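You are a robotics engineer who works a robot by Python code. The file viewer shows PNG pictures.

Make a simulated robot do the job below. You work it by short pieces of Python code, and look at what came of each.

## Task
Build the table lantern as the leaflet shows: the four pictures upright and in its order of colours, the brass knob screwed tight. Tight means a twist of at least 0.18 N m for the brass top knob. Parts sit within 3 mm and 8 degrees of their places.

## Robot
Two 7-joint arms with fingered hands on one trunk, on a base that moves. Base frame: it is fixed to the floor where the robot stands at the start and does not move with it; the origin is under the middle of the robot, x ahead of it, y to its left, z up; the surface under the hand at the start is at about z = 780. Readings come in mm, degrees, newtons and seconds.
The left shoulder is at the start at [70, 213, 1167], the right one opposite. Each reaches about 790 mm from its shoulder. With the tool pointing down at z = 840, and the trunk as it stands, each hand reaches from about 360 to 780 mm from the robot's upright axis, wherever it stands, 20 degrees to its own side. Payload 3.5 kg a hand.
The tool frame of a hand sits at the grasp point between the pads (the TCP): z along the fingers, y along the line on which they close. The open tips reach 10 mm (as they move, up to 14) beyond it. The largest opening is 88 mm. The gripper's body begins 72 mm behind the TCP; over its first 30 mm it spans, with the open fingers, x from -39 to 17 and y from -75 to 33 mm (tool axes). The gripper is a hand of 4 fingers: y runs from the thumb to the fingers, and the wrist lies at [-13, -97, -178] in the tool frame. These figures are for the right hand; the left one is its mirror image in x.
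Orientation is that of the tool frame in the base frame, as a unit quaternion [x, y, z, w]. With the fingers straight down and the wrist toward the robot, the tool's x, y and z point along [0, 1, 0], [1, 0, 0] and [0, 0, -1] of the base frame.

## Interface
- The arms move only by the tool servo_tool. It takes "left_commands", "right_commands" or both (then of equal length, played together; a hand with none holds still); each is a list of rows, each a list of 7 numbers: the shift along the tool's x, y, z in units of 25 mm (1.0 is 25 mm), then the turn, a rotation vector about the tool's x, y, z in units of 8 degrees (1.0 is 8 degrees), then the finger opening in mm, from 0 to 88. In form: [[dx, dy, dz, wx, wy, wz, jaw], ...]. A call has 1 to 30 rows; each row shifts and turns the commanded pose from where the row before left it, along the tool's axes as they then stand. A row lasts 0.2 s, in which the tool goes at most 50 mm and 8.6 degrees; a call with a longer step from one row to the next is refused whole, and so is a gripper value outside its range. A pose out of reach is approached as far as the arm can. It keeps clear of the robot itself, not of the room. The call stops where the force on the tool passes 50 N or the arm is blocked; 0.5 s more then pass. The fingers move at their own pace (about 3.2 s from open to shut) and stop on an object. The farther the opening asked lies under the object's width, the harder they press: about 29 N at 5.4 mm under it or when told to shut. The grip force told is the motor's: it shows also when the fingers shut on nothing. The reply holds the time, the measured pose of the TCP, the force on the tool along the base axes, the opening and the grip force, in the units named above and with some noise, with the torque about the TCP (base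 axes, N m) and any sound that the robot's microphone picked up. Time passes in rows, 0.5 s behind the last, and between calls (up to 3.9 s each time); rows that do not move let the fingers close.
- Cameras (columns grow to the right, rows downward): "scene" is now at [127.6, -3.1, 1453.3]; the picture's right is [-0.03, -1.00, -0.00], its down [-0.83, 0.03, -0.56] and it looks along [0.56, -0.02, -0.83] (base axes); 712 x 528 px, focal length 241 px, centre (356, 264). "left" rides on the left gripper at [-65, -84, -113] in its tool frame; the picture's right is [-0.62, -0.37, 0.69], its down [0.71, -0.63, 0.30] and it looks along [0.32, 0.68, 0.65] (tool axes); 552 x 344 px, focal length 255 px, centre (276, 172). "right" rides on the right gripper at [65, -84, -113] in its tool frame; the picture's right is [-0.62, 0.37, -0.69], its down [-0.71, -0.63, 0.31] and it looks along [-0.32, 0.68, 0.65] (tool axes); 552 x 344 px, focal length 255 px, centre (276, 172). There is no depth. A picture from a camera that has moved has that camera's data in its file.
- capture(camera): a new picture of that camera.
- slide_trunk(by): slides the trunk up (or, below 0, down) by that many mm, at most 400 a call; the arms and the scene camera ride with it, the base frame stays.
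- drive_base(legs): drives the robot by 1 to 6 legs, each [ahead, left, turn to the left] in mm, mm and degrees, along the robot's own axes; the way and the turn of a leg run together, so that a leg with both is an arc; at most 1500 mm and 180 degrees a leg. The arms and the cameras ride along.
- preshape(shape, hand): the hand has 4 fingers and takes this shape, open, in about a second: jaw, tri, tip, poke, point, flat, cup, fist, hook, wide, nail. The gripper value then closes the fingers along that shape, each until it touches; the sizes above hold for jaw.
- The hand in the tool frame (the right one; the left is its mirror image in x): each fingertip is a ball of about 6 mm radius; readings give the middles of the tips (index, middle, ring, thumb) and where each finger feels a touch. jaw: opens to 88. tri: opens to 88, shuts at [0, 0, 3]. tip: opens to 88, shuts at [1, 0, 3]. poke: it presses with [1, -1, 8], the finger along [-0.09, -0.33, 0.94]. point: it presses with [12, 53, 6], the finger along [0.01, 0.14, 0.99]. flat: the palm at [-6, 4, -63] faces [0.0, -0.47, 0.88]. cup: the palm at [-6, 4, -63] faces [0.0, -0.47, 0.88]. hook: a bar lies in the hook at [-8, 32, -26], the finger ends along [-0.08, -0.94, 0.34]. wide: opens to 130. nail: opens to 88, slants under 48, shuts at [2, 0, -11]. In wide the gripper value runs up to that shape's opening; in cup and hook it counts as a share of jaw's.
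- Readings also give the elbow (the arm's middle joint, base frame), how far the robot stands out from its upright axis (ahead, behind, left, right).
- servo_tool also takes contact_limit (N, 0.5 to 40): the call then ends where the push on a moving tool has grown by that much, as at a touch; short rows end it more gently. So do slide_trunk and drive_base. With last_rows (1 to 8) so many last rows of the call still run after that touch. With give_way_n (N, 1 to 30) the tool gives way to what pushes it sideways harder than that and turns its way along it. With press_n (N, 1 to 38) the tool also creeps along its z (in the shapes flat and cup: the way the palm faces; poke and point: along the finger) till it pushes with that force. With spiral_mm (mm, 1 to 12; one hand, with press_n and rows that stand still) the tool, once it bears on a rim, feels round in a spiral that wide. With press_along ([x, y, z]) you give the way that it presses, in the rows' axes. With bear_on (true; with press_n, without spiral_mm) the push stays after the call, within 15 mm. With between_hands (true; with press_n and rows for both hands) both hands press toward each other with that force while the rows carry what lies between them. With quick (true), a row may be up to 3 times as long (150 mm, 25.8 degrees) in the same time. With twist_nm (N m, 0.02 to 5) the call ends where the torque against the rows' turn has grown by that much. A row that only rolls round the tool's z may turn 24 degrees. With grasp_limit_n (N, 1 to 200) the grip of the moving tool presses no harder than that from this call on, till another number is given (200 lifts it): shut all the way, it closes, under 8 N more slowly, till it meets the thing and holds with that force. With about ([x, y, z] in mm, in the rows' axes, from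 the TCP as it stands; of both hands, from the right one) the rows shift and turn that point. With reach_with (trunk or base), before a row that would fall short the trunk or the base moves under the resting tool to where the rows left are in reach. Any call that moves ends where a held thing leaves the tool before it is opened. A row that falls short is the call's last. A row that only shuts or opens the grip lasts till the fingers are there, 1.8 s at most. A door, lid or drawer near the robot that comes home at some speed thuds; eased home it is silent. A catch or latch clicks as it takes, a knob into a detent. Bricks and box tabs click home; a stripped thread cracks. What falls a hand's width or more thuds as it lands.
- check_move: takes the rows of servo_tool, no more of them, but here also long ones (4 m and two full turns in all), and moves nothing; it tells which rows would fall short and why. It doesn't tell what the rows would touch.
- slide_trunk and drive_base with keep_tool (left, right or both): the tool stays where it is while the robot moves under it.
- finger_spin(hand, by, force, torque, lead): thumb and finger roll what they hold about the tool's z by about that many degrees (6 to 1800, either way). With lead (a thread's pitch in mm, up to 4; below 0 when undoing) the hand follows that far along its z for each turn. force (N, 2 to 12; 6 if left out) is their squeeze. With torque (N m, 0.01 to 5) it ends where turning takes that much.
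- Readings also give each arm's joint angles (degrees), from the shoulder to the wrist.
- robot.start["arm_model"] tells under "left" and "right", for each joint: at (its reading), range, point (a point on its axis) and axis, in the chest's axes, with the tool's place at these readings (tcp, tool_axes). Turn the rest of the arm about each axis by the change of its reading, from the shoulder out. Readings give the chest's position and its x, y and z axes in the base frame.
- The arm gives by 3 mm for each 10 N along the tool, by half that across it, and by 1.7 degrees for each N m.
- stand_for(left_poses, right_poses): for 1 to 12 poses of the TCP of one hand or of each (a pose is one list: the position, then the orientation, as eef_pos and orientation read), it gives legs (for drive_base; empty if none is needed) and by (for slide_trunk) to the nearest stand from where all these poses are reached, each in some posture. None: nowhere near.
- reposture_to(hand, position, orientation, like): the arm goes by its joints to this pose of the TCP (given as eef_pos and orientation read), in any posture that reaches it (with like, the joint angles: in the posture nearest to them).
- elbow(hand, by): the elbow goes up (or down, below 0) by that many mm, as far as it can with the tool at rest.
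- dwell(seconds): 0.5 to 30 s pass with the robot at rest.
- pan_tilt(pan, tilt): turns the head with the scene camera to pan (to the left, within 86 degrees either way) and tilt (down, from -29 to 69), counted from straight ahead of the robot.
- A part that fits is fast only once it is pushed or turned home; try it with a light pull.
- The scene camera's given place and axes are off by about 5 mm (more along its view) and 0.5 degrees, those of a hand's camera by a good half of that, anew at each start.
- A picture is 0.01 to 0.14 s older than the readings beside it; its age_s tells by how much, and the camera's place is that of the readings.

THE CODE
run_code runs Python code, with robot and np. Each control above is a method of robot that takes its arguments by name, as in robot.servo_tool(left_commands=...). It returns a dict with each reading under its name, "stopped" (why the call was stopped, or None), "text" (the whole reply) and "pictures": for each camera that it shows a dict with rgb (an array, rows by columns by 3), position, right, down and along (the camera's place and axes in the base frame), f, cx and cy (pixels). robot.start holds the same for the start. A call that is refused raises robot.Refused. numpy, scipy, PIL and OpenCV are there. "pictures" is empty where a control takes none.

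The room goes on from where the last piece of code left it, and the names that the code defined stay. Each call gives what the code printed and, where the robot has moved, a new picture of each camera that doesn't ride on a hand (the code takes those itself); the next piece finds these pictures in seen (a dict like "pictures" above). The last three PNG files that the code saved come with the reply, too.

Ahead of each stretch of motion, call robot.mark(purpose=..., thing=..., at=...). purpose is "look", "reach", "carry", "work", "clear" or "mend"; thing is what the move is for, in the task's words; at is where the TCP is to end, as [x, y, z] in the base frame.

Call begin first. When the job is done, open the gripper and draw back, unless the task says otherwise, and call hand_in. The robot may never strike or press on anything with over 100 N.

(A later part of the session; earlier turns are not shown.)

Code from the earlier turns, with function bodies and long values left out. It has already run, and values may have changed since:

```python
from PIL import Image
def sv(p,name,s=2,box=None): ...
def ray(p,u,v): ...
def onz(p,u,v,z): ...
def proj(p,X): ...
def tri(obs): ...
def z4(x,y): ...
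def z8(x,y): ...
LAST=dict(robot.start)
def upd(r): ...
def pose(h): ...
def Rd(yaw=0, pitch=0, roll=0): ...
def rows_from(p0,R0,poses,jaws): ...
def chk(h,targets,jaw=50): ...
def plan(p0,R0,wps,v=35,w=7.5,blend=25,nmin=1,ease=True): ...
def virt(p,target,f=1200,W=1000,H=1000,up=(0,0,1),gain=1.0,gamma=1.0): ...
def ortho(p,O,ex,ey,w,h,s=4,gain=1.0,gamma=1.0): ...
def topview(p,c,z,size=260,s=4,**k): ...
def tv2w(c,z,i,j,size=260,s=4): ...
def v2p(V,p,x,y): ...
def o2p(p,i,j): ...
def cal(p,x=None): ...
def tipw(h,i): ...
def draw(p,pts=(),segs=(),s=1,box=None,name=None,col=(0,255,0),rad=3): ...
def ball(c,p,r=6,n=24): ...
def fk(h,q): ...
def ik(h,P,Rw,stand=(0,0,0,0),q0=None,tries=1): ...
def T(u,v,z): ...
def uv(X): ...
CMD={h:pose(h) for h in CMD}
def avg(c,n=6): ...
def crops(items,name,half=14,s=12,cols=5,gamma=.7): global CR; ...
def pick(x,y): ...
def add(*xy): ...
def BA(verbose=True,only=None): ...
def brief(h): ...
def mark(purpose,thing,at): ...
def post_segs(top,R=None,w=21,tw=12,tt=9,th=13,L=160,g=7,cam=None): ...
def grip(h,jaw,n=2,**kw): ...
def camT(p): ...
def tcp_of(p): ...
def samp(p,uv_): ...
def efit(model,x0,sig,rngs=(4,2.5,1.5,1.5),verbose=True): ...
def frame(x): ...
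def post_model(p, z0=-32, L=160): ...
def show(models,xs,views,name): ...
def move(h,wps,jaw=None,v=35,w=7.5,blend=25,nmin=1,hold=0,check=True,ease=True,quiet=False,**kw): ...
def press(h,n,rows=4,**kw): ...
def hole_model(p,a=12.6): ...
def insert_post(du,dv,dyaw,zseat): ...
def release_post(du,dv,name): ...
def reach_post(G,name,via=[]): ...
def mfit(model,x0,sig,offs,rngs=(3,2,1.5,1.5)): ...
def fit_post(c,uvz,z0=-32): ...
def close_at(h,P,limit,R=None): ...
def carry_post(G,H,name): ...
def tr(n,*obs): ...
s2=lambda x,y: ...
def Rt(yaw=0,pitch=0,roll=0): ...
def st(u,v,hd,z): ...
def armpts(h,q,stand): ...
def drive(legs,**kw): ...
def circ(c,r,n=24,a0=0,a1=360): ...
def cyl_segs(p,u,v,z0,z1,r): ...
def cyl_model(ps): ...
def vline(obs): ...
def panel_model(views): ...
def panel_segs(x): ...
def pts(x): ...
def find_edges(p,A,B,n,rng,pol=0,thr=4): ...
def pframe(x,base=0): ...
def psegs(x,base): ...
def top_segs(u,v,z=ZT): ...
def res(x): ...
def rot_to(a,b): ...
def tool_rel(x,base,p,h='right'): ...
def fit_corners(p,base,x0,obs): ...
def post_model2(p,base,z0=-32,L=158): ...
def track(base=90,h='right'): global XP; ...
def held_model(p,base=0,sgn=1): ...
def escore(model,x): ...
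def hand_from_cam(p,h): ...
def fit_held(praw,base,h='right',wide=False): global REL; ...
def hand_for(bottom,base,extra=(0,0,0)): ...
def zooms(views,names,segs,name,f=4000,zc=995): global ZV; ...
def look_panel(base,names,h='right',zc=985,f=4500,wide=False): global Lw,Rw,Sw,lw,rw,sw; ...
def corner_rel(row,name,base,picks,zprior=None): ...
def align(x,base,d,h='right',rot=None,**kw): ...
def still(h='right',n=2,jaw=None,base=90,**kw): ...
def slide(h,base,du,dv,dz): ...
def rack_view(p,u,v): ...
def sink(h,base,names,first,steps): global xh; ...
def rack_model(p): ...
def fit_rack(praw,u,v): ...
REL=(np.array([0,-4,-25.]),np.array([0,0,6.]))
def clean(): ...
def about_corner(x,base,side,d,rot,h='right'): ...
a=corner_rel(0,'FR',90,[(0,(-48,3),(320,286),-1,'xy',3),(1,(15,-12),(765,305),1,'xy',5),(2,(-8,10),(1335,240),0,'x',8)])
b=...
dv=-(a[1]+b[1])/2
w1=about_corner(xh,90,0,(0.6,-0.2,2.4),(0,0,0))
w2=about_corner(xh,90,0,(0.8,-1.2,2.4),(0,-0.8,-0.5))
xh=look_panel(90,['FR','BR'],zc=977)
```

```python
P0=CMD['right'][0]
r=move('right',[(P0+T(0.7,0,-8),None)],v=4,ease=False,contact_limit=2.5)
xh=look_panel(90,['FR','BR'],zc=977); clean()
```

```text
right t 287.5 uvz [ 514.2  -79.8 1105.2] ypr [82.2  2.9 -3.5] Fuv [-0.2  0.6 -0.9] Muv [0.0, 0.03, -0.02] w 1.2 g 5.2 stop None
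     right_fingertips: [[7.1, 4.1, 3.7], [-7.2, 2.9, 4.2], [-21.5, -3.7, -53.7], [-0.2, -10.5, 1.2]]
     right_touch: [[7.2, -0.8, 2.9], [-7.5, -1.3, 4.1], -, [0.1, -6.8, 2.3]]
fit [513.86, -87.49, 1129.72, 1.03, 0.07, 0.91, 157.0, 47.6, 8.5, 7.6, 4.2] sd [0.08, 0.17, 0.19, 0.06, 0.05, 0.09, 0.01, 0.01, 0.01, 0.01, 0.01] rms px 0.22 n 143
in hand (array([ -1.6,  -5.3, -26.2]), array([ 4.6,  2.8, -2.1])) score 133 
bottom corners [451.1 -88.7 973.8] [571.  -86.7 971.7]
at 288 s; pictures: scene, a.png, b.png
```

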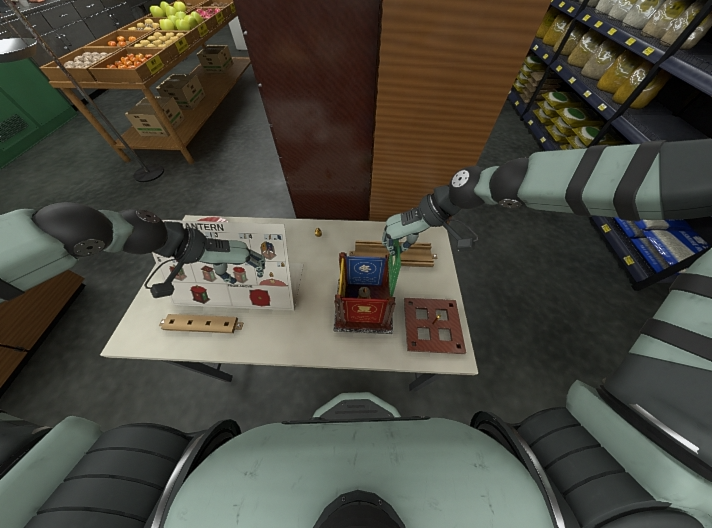

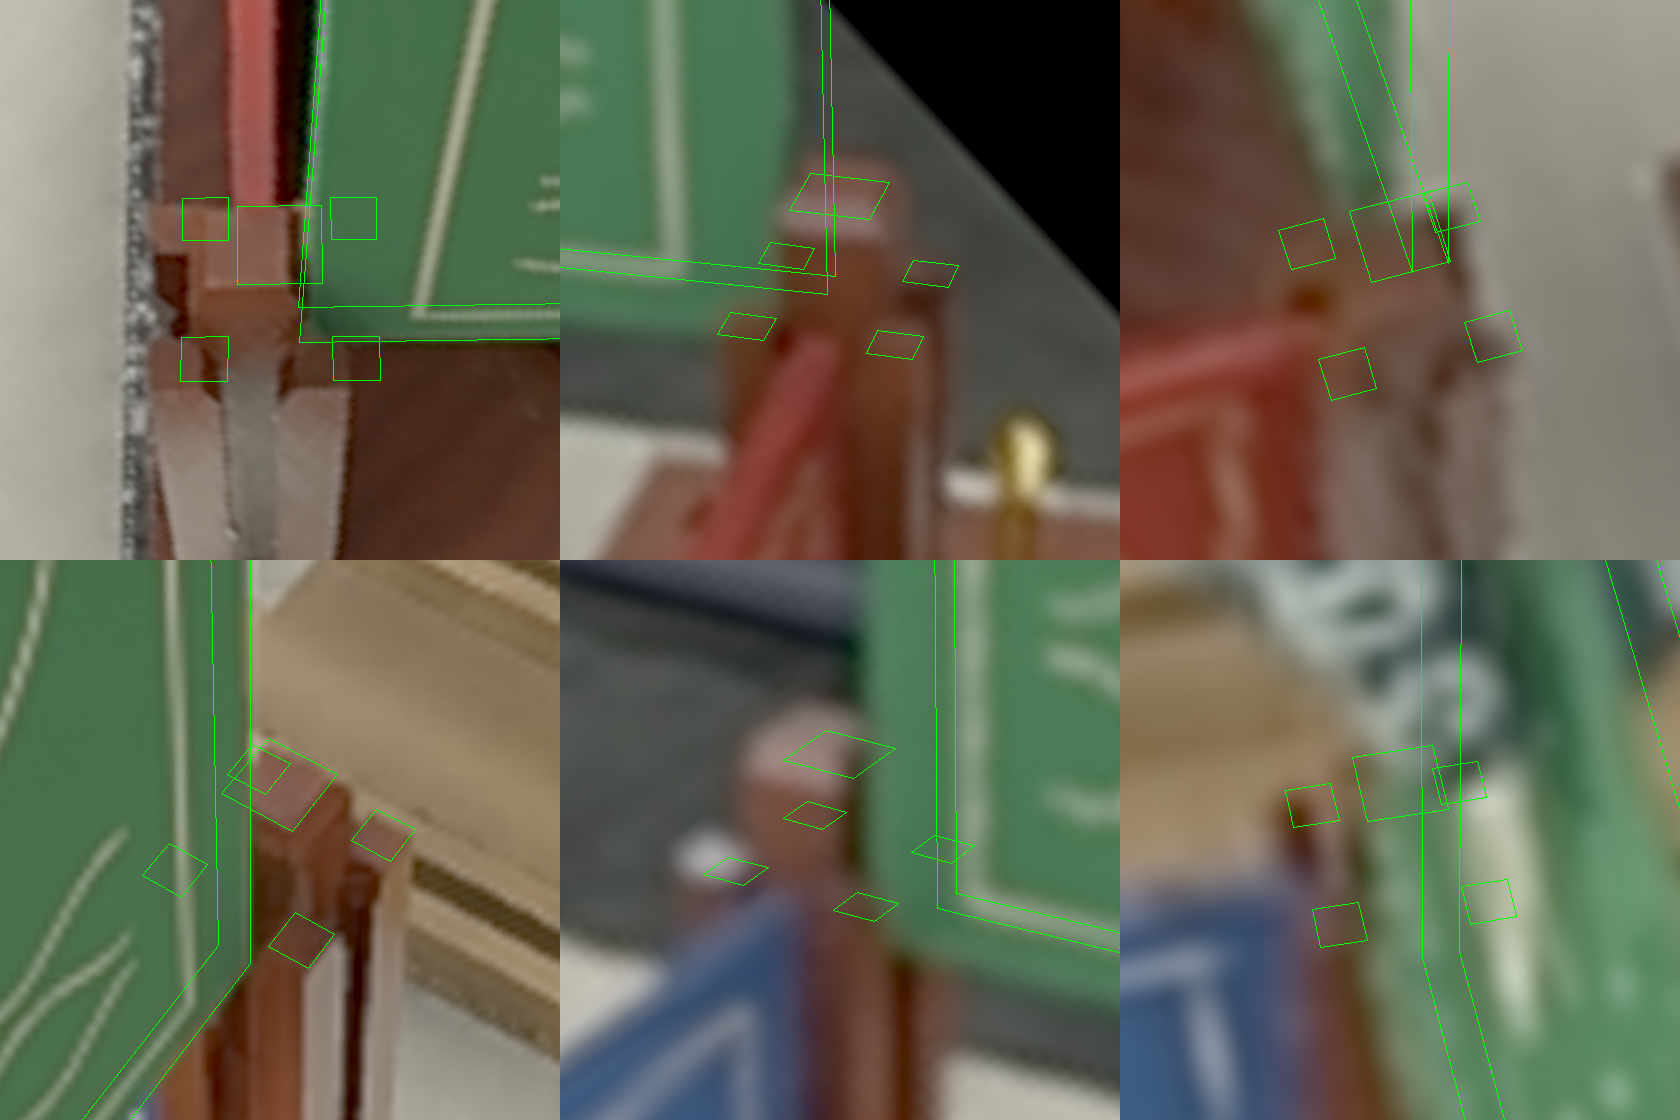

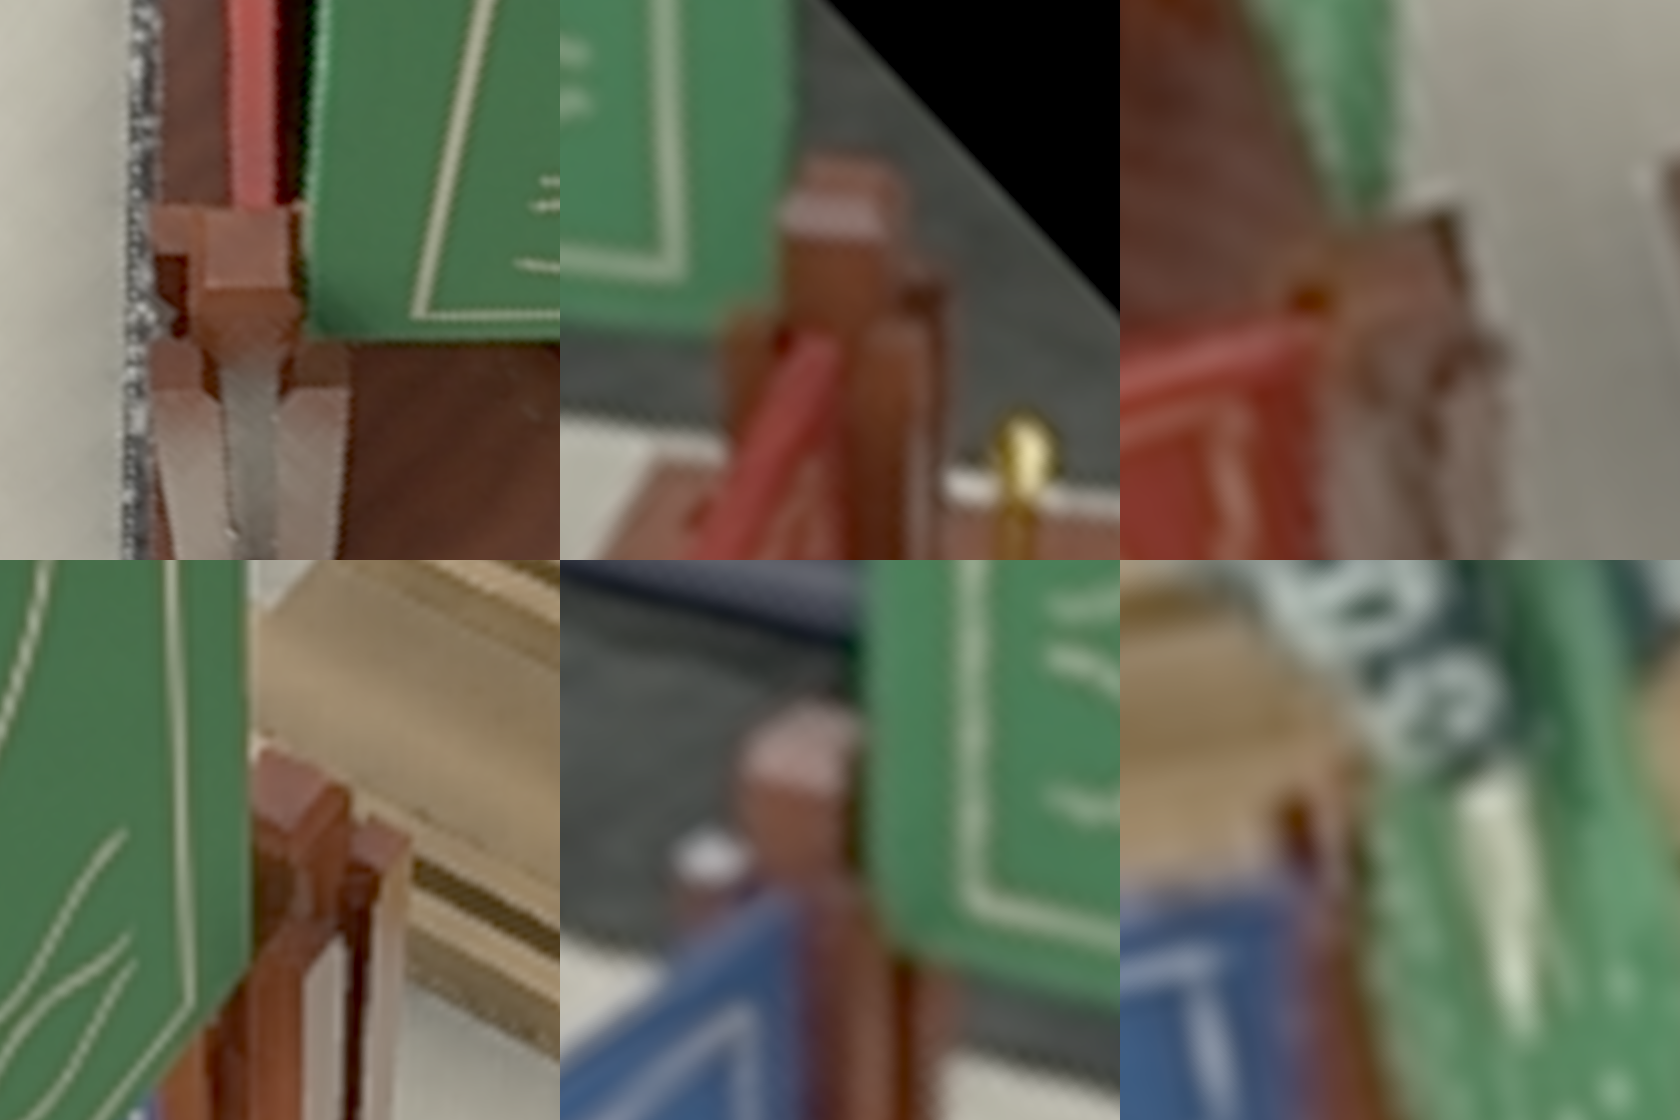

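```python
r=align(xh,90,(0.6,0,-14),rot=(0.9,0,0.3),v=5,contact_limit=2.5)
xh=look_panel(90,['FR','BR'],zc=977)
```

```text
right t 289.2 uvz [ 513.3  -78.8 1091.5] ypr [82.3  2.2 -4. ] Fuv [ 1.  -0.4 -1. ] Muv [0.03, 0.01, 0.01] w 1.2 g 4.9 stop None
     right_fingertips: [[7.1, 4.1, 3.7], [-7.2, 2.9, 4.2], [-21.5, -3.7, -53.7], [-0.2, -10.5, 1.2]]
     right_touch: [[7.2, -1.0, 3.3], [-7.1, -1.4, 4.0], -, [0.1, -5.7, 2.9]]
fit [511.3, -88.33, 1116.7, 0.03, 0.32, 0.81, 157.0, 47.6, 8.5, 7.6, 4.2] sd [0.08, 0.16, 0.19, 0.06, 0.05, 0.09, 0.01, 0.01, 0.01, 0.01, 0.01] rms px 0.22 n 143
in hand (array([ -1.4,  -5.5, -26.3]), array([ 4.1,  2.6, -2.2])) score 133 
bottom corners [451.2 -90.  959.7] [571.2 -88.3 959.7]
at 289 s; pictures: scene, a.png
```

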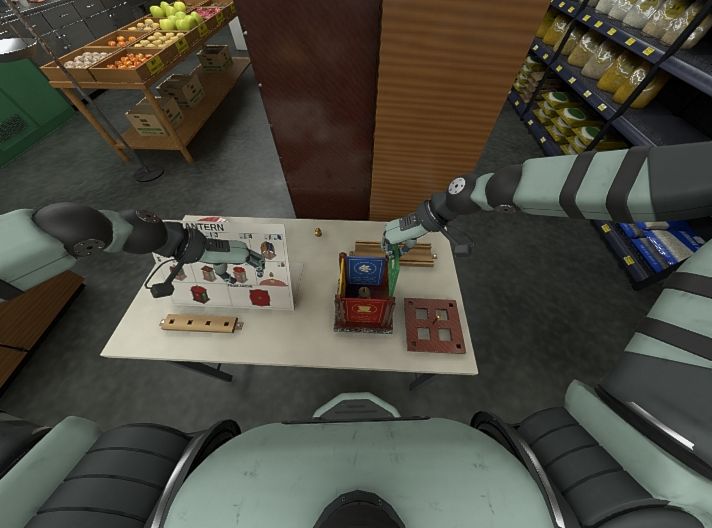

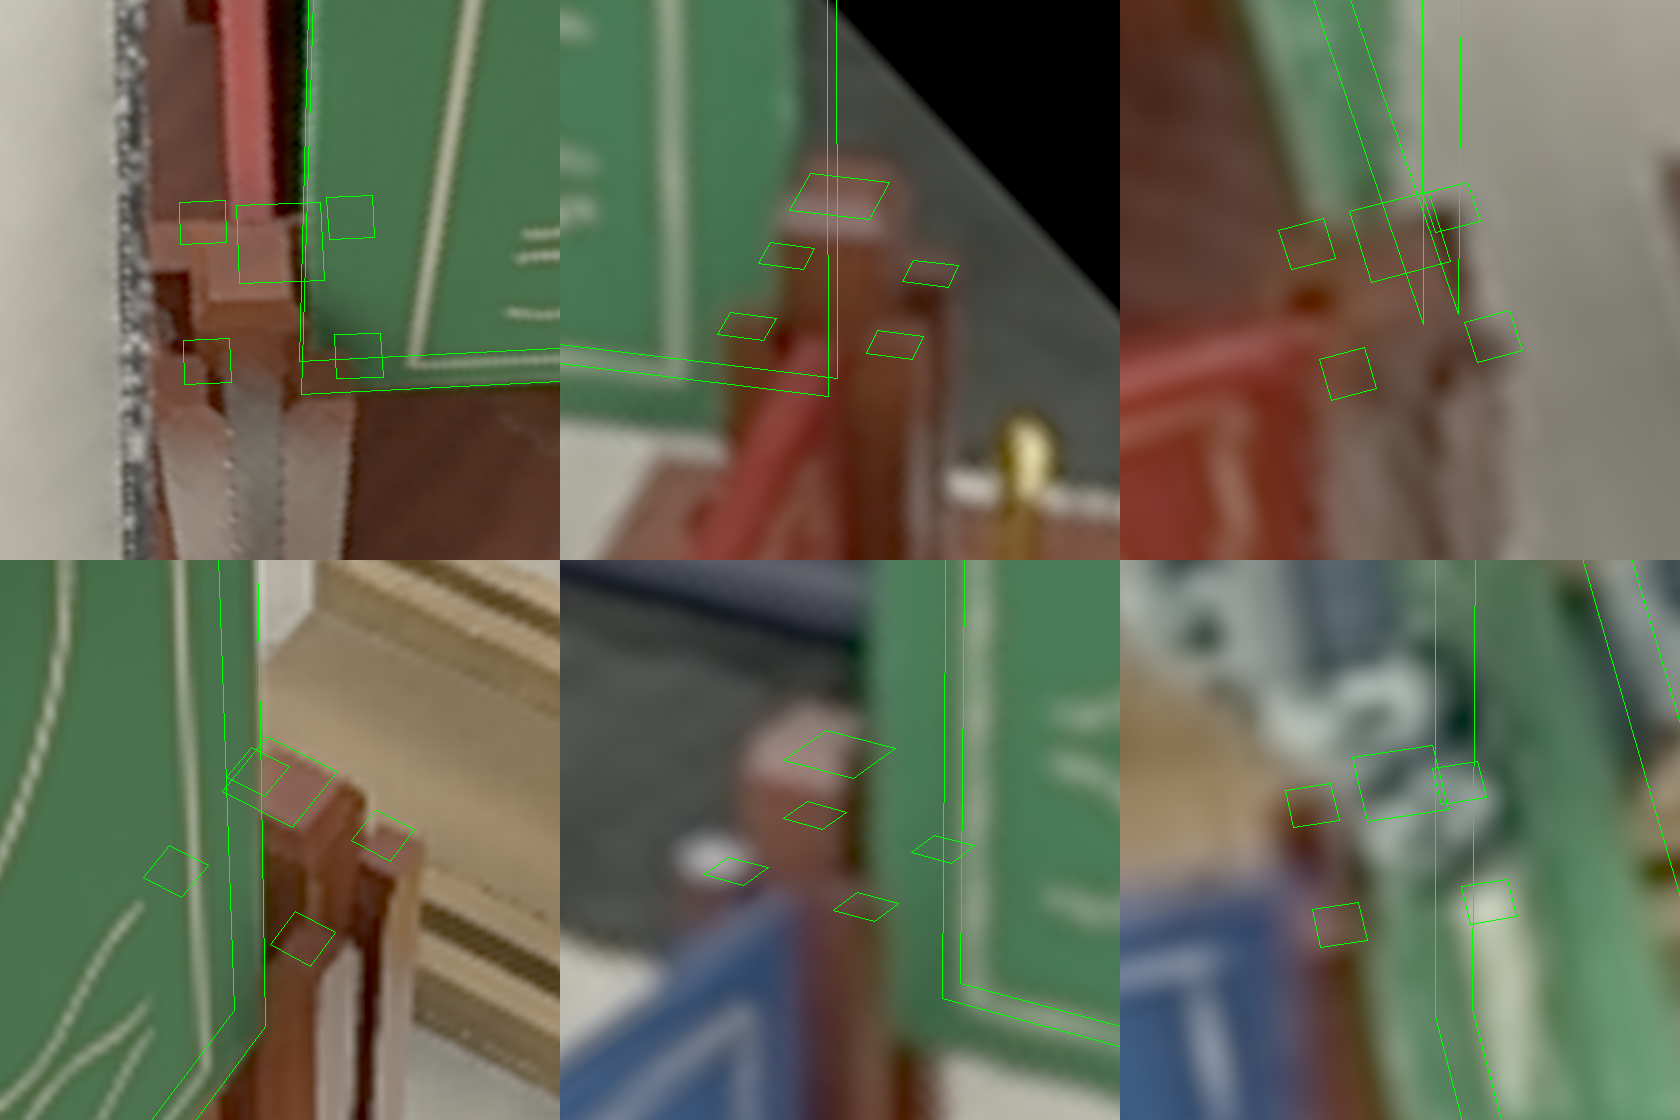

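```python
P0=CMD['right'][0]; rel0=REL[1].copy()
r=move('right',[(P0+T(0.6,-0.2,-35),None)],v=5,contact_limit=2.5,quiet=True)
xh=look_panel(90,['FR','BR'],zc=977)
if not r['stopped'] and np.abs(REL[1]-rel0).max()<1.5:
    r=move('right',[(P0+T(1,-0.6,-150),None)],v=10,contact_limit=3)
    Rw=avg('right');Lw=avg('left')
    sv(Lw,'a.png',4,(230,0,430,200)); sv(Rw,'b.png',2)
else: brief('right')
```

```text
fit [513.88, -87.63, 1081.17, 0.71, 0.24, 0.84, 157.0, 47.6, 8.5, 7.6, 4.2] sd [0.08, 0.17, 0.2, 0.07, 0.05, 0.1, 0.01, 0.01, 0.01, 0.01, 0.01] rms px 0.29 n 139
in hand (array([ -1.7,  -5.5, -26.2]), array([ 4.8,  2.4, -2.2])) score 124 
bottom corners [451.9 -89.2 924.9] [571.9 -87.4 923.4]
right t 296.7 uvz [514.3 -79.  948.7] ypr [82.3  2.2 -4. ] Fuv [ 0.1 -0.2  0.1] Muv [0.01, 0.02, 0.01] w 1.2 g 4.8 stop stopped in row 14 (right hand): the force on the tool changed by as much as was asked; the commanded pose now lies on the row's line, as far along as the tool got
     right_fingertips: [[7.1, 4.1, 3.7], [-7.2, 2.9, 4.2], [-21.5, -3.7, -53.7], [-0.2, -10.5, 1.2]]
     right_touch: [[6.6, -0.8, 3.0], [-7.3, -0.8, 3.9], -, [0.3, -6.3, 2.6]]
     stopped in row 14 (right hand): the force on the tool changed by as much as was asked; the commanded pose now lies on the row's line, as far along as the tool got
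at 297 s; pictures: scene, a.png, b.png
```

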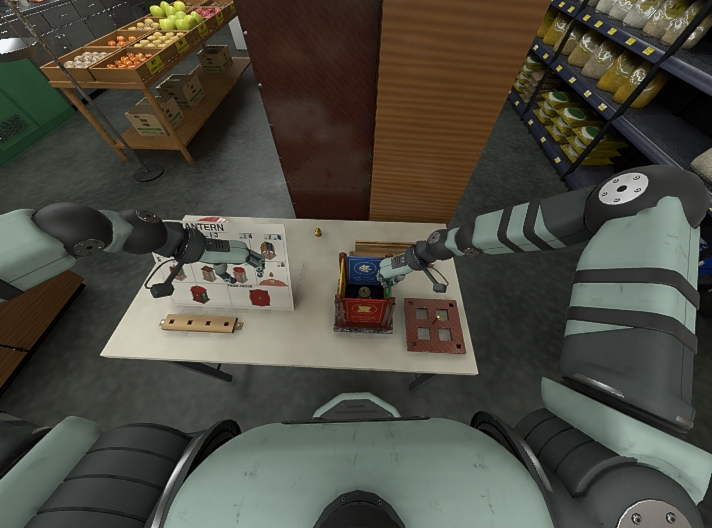

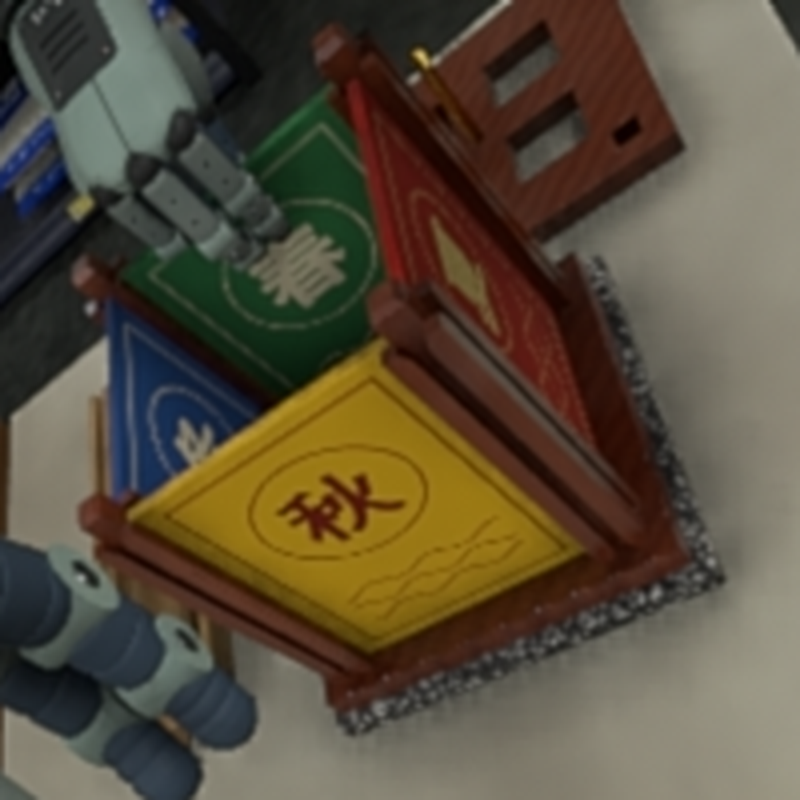

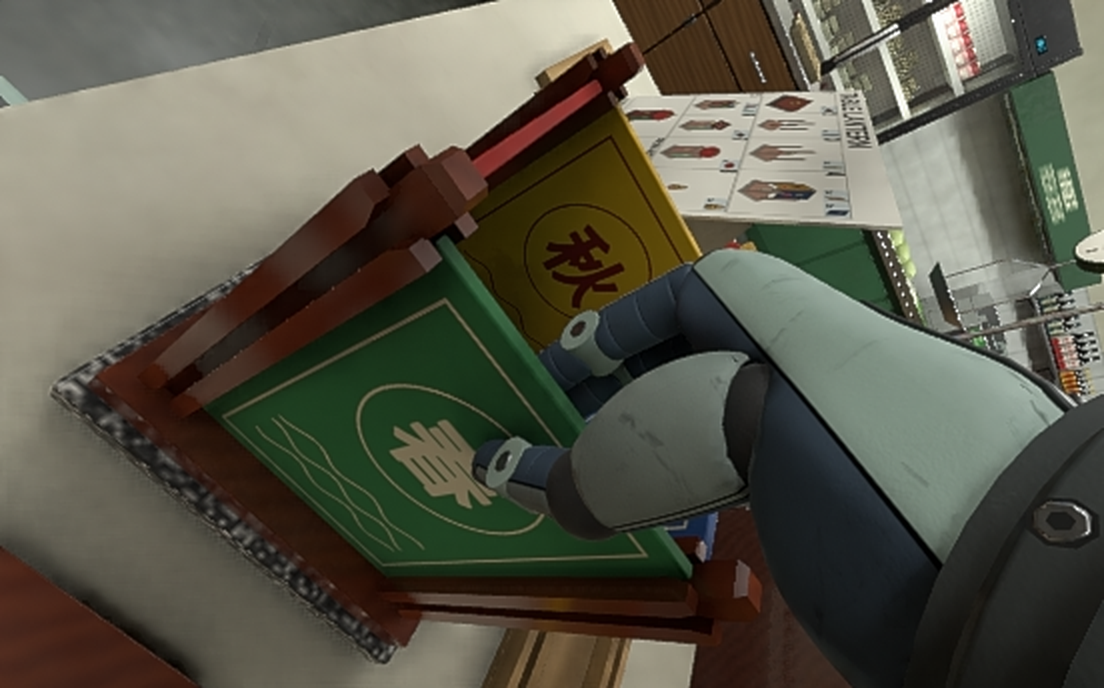

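```python
Sw=avg('scene'); sw=cal(Sw)
im=topview(sw,(458.5,-239.7),796,220,4)
(im if isinstance(im,Image.Image) else Image.fromarray(im)).save('a.png')
```

```text
at 297 s; pictures: a.png
```

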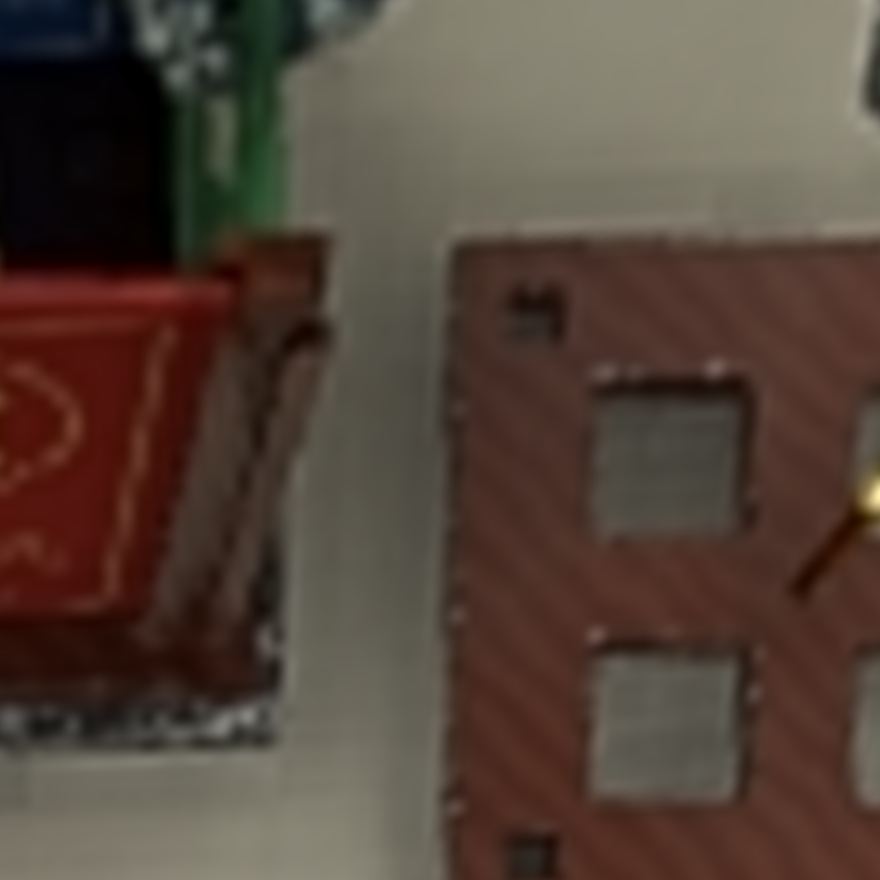

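```python
print(chk('right',[(T(514,-79,1030),Rt(93)),(T(460,-238,1000),Rt(55)),(T(462,-236,793),Rt(45)),(T(462,-236,1030),Rt(45)),(T(520,-13,1030),Rt(45)),(T(520,-13,985),Rt(45))])['text'])
mark('clear','green picture',T(514,-79,1025))
grip('right',34,1)
CMD['right']=(pose('right')[0],CMD['right'][1])
P0=CMD['right'][0]
mark('reach','top frame',T(462,-236,794))
move('right',[(P0+[0,0,85],None),(T(470,-225,1020),Rt(60)),(T(460,-238,860),Rt(45))],jaw=[34,34,34,34,50,72],v=30,blend=30)
Rw=avg('right'); sv(Rw,'a.png',2.5)
Image.fromarray(topview(cal(Rw),T(458.5,-239.7,0),796,220,4)).save('b.png')
```

```text
every row is in reach
right fingertips at the last pose, as now bent (base frame): [[507.0, -104.0, 981.0], [514.0, -116.0, 980.0], [515.0, -132.0, 1038.0], [498.0, -118.0, 982.0]]
right t 298.4 uvz [514.2 -79.  949.2] ypr [82.3  2.2 -4. ] Fuv [-0.3  0.   0.7] Muv [-0.02, 0.02, 0.06] w 33.6 g 0.0 stop None
     right_mean force: [-0.15, -0.02, -0.18]
     right_fingertips: [[7.0, 22.8, 2.5], [-6.7, 22.2, 2.6], [-20.7, -5.9, -46.3], [-0.3, -24.8, 2.5]]
right t 302.3 uvz [ 460.  -238.9  856.9] ypr [34.1 -0.4  0. ] Fuv [ 0.1 -0.1  1.5] Muv [-0.01, 0.02, -0.03] w 72.5 g 0.1 stop None
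     right_fingertips: [[6.6, 41.9, 2.9], [-7.5, 42.0, 2.9], [-20.7, -5.9, -46.3], [-0.4, -43.0, 2.6]]
at 302 s; pictures: scene, a.png, b.png
```

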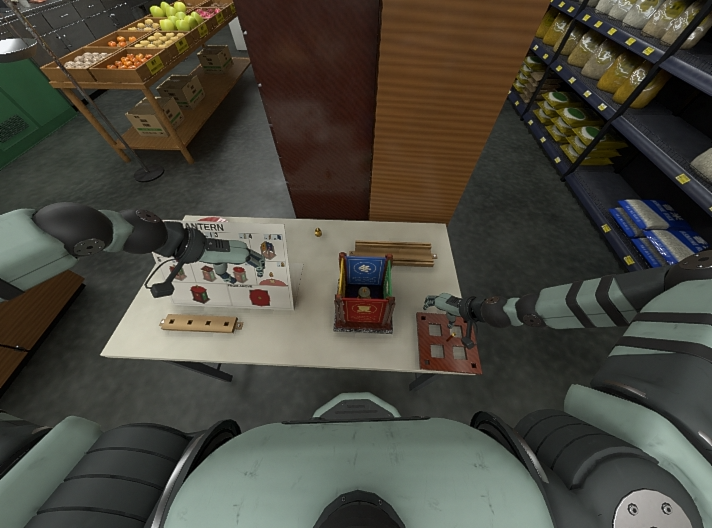

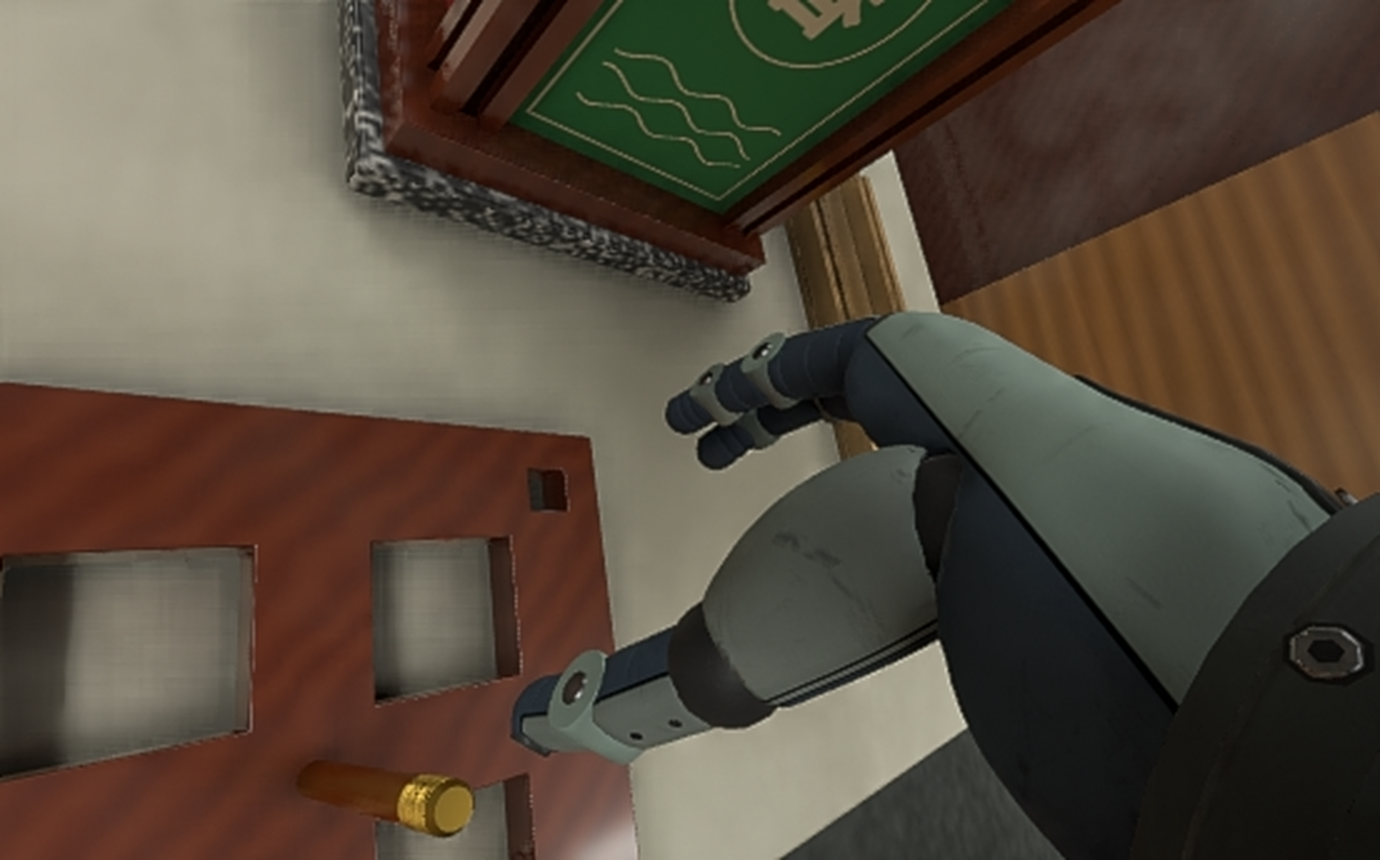

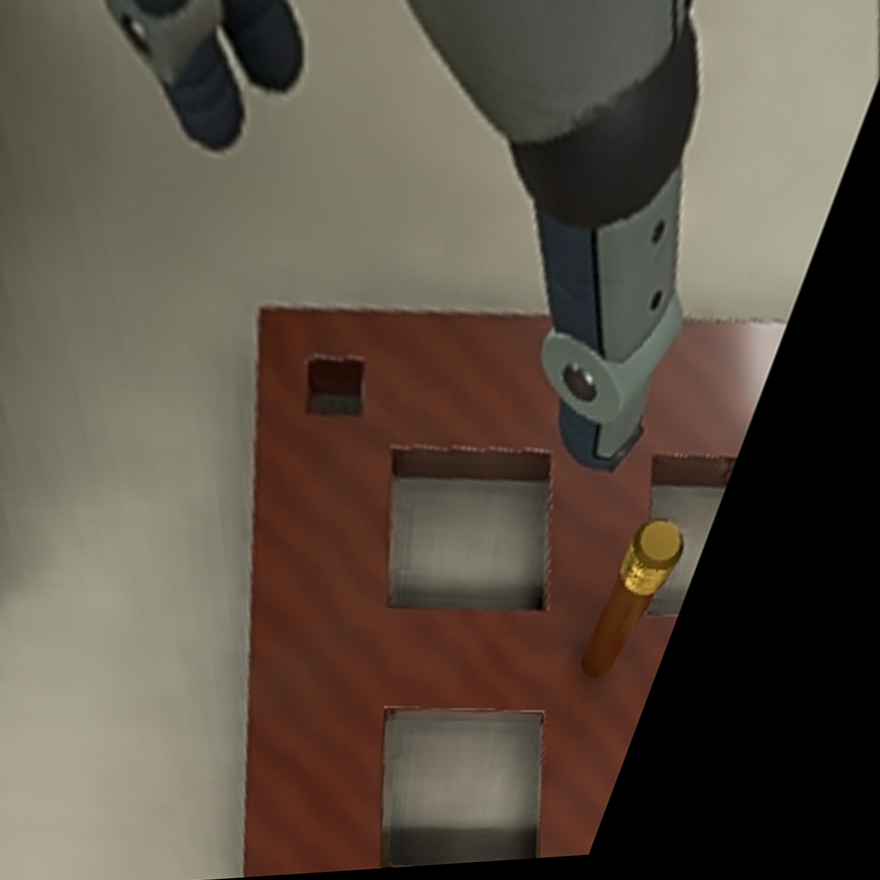

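```python
print(LAST['text'])
def sq(f,cx,cy,h,z=0): 
    c=[f(cx+a*h,cy+b*h,z) for a,b in [(1,1),(1,-1),(-1,-1),(-1,1)]]; return [(c[i],c[(i+1)%4]) for i in range(4)]
def frame_segs(x,rod=63):
    f,R=pframe(x,0); O,a,b,hc,hh=x[6:11]; s=sq(f,0,0,O)
    for i in(1,-1):
        for j in(1,-1): s+=sq(f,i*(a+b)/2,j*(a+b)/2,(b-a)/2)+sq(f,i*hc,j*hc,hh)
    return s+[(f(0,0,0),f(0,0,rod))]
rw=cal(Rw)
def fm(x):
    f,R=pframe(x,0); O,a,b,hc,hh=x[6:11]; p=rw; L=[(p,f(O-3,O,0),f(-50,O,0),25),(p,f(O,O-3,0),f(O,22,0),14),(p,f(O,-24,0),f(O,-42,0),5)]
    def sh(A,B,k=.12): return A+(B-A)*k,B+(A-B)*k
    for A,B in sq(f,(a+b)/2,(a+b)/2,(b-a)/2): L.append((p,*sh(A,B),9))
    for k,(A,B) in enumerate(sq(f,-(a+b)/2,(a+b)/2,(b-a)/2)):
        if k!=2: L.append((p,*sh(A,B),9))
    for A,B in sq(f,hc,hc,hh): L.append((p,*sh(A,B,.2),4))
    L.append((p,f(b,-a-2,0),f(b,-a-15,0),4))
    return L
xf=mfit(fm,[403,-278.7,796,0,0,-1.5,86,13,52.5,67.2,7],[5,5,5,.3,.3,3,2,2,2,.05,1],[(0,),(1,0),(-1,0),(0,1),(0,-1)],rngs=(4,3,2,1.2))
draw(rw,segs=frame_segs(xf),s=2.5,name='a.png'); print(uv(hand_from_cam(Rw,'right')[0]),uv(CMD['right'][0]))
Sw=avg('scene'); sw=cal(Sw)
draw(virt(sw,T(420,-260,830),f=2600,W=1000,H=900,gamma=.7),segs=frame_segs(xf),name='b.png');
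```

```text
t: 302.3
left_eef_pos: [481.4, 165.3, 1085.1]
left_orientation: [0.991, 0.13, 0.0, 0.001]
left_wrist_force: [0.6, 0.9, 0.5]
left_moment: [-0.01, 0.01, 0.02]
left_width: 44.0
left_gripper_force: 0.0
left_shape: tri
left_fingertips: [[-6.7, 27.8, 3.6], [8.1, 28.4, 3.0], [21.2, -5.9, -46.5], [0.5, -29.3, 3.2]]
left_joint angles: [151.6, 65.5, 29.1, 120.7, 38.5, -28.2, -98.3]
left_elbow: [254.3, 428.9, 1356.6]
right_eef_pos: [406.5, -321.6, 856.9]
right_orientation: [0.469, 0.883, -0.003, -0.002]
right_wrist_force: [0.1, -0.1, 1.5]
right_moment: [-0.01, 0.02, -0.03]
right_width: 72.5
right_gripper_force: 0.1
right_shape: tri
right_fingertips: [[6.6, 41.9, 2.9], [-7.5, 42.0, 2.9], [-20.7, -5.9, -46.3], [-0.4, -43.0, 2.6]]
right_joint angles: [113.2, 53.0, 7.5, 118.3, -11.4, 13.2, -92.0]
right_elbow: [238.4, -497.0, 1293.7]
right joints allow a turn about the tool's z of: [40.0, -160.0]
trunk travel left (down, up): [-812.0, 28.0]
robot x, y, heading: [47.0, -23.0, -6.7]
stands out: [456.0, 265.0, 552.0, 524.0]
chest position: [48.1, -25.4, 1249.0]
chest axes: [[0.9934, -0.1148, -0.0025], [0.1148, 0.9934, -0.0001], [0.0025, -0.0002, 1.0]]
head pan, tilt: [-1.7, 55.7]
fit [403.17, -278.46, 795.0, -0.11, -0.1, -1.64, 86.84, 12.49, 52.25, 67.2, 6.84] sd [0.16, 0.09, 0.51, 0.18, 0.14, 0.07, 0.19, 0.07, 0.13, 0.05, 0.12] rms px 0.31 n 126
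[ 459.  -240.4  856.3] [ 460. -238.  860.]
at 302 s; pictures: a.png, b.png
```

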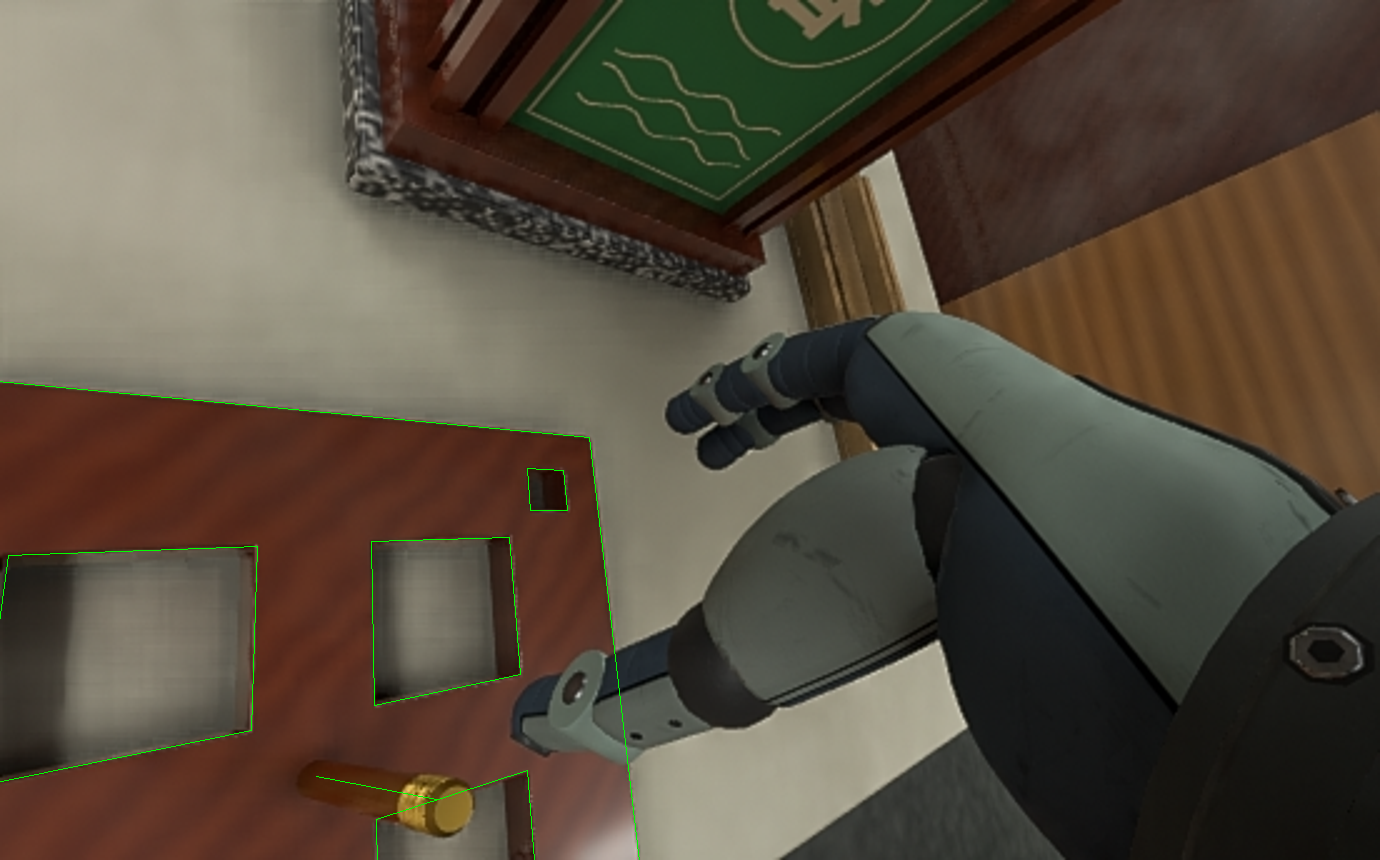

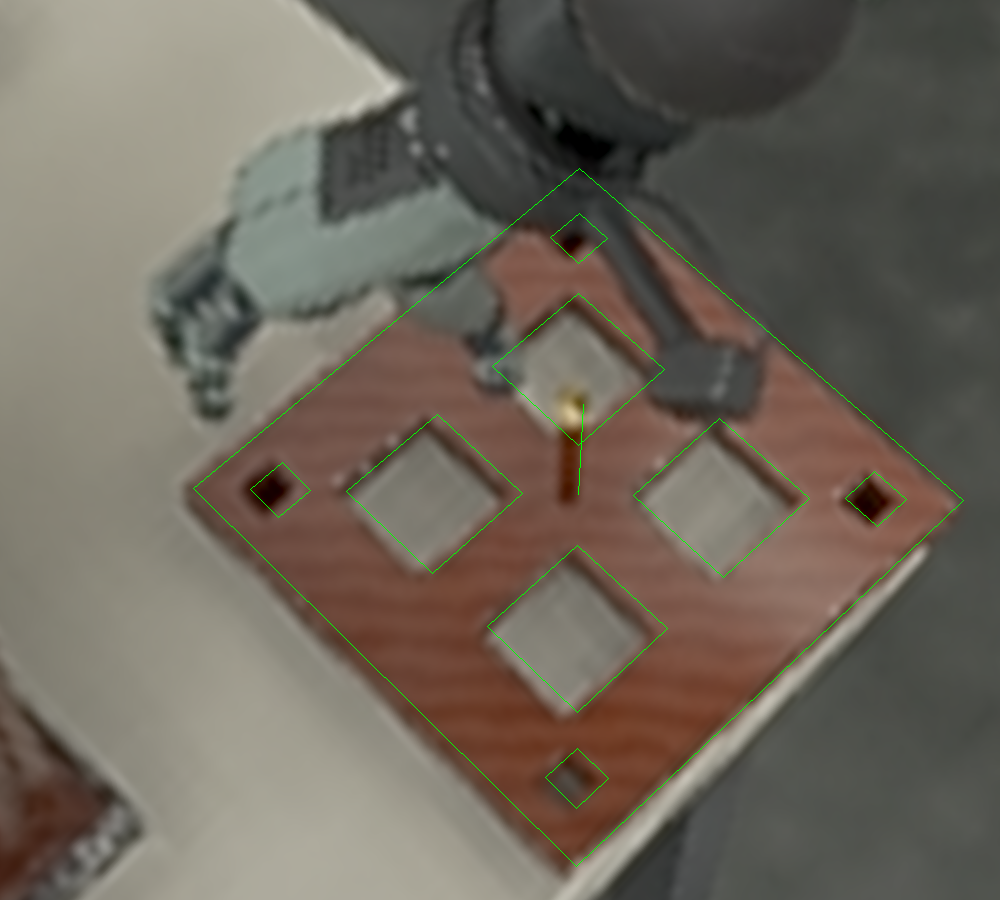

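```python
offc=CMD['right'][0]-0.5*(hand_from_cam(Rw,'right')[0]+pose('right')[0])
Pt=T(403.2,-278.5,838)+CMD['right'][0]-hand_from_cam(Rw,'right')[0]
print(chk('right',[(Pt+[0,0,50],Rt(88.4)),(Pt,Rt(88.4)),(Pt+[0,0,240],Rt(88.4)),(T(516,-17,1080),Rt(90)),(T(516,-17,1020),Rt(90))])['text'])
mark('reach','top frame',Pt)
P0=CMD['right'][0]
move('right',[(P0+T(0,0,34),Rt(52)),(Pt+[0,0,54],Rt(85)),(Pt+[0,0,40],Rt(88.4))],jaw=34,v=25,blend=12)
Rw=avg('right'); rw=cal(Rw)
draw(rw,segs=frame_segs(xf,67),s=2.5,name='a.png'); print(uv(hand_from_cam(Rw,'right')[0]),uv(CMD['right'][0]))
```

```text
every row is in reach
right fingertips at the last pose, as now bent (base frame): [[503.0, -73.0, 1020.0], [517.0, -75.0, 1020.0], [521.0, -125.0, 1070.0], [495.0, -157.0, 1020.0]]
right t 304.6 uvz [ 404.8 -278.4  880.4] ypr [77.4 -0.   0. ] Fuv [-0.1 -0.  -1.1] Muv [0.02, 0.01, 0.0] w 34.5 g 0.0 stop None
     right_fingertips: [[6.6, 21.2, 2.5], [-7.0, 22.5, 3.1], [-21.3, -5.7, -46.3], [-0.3, -24.2, 2.2]]
[ 402.9 -278.6  879.1] [ 404.2 -276.1  881.7]
at 305 s; pictures: scene, a.png
```

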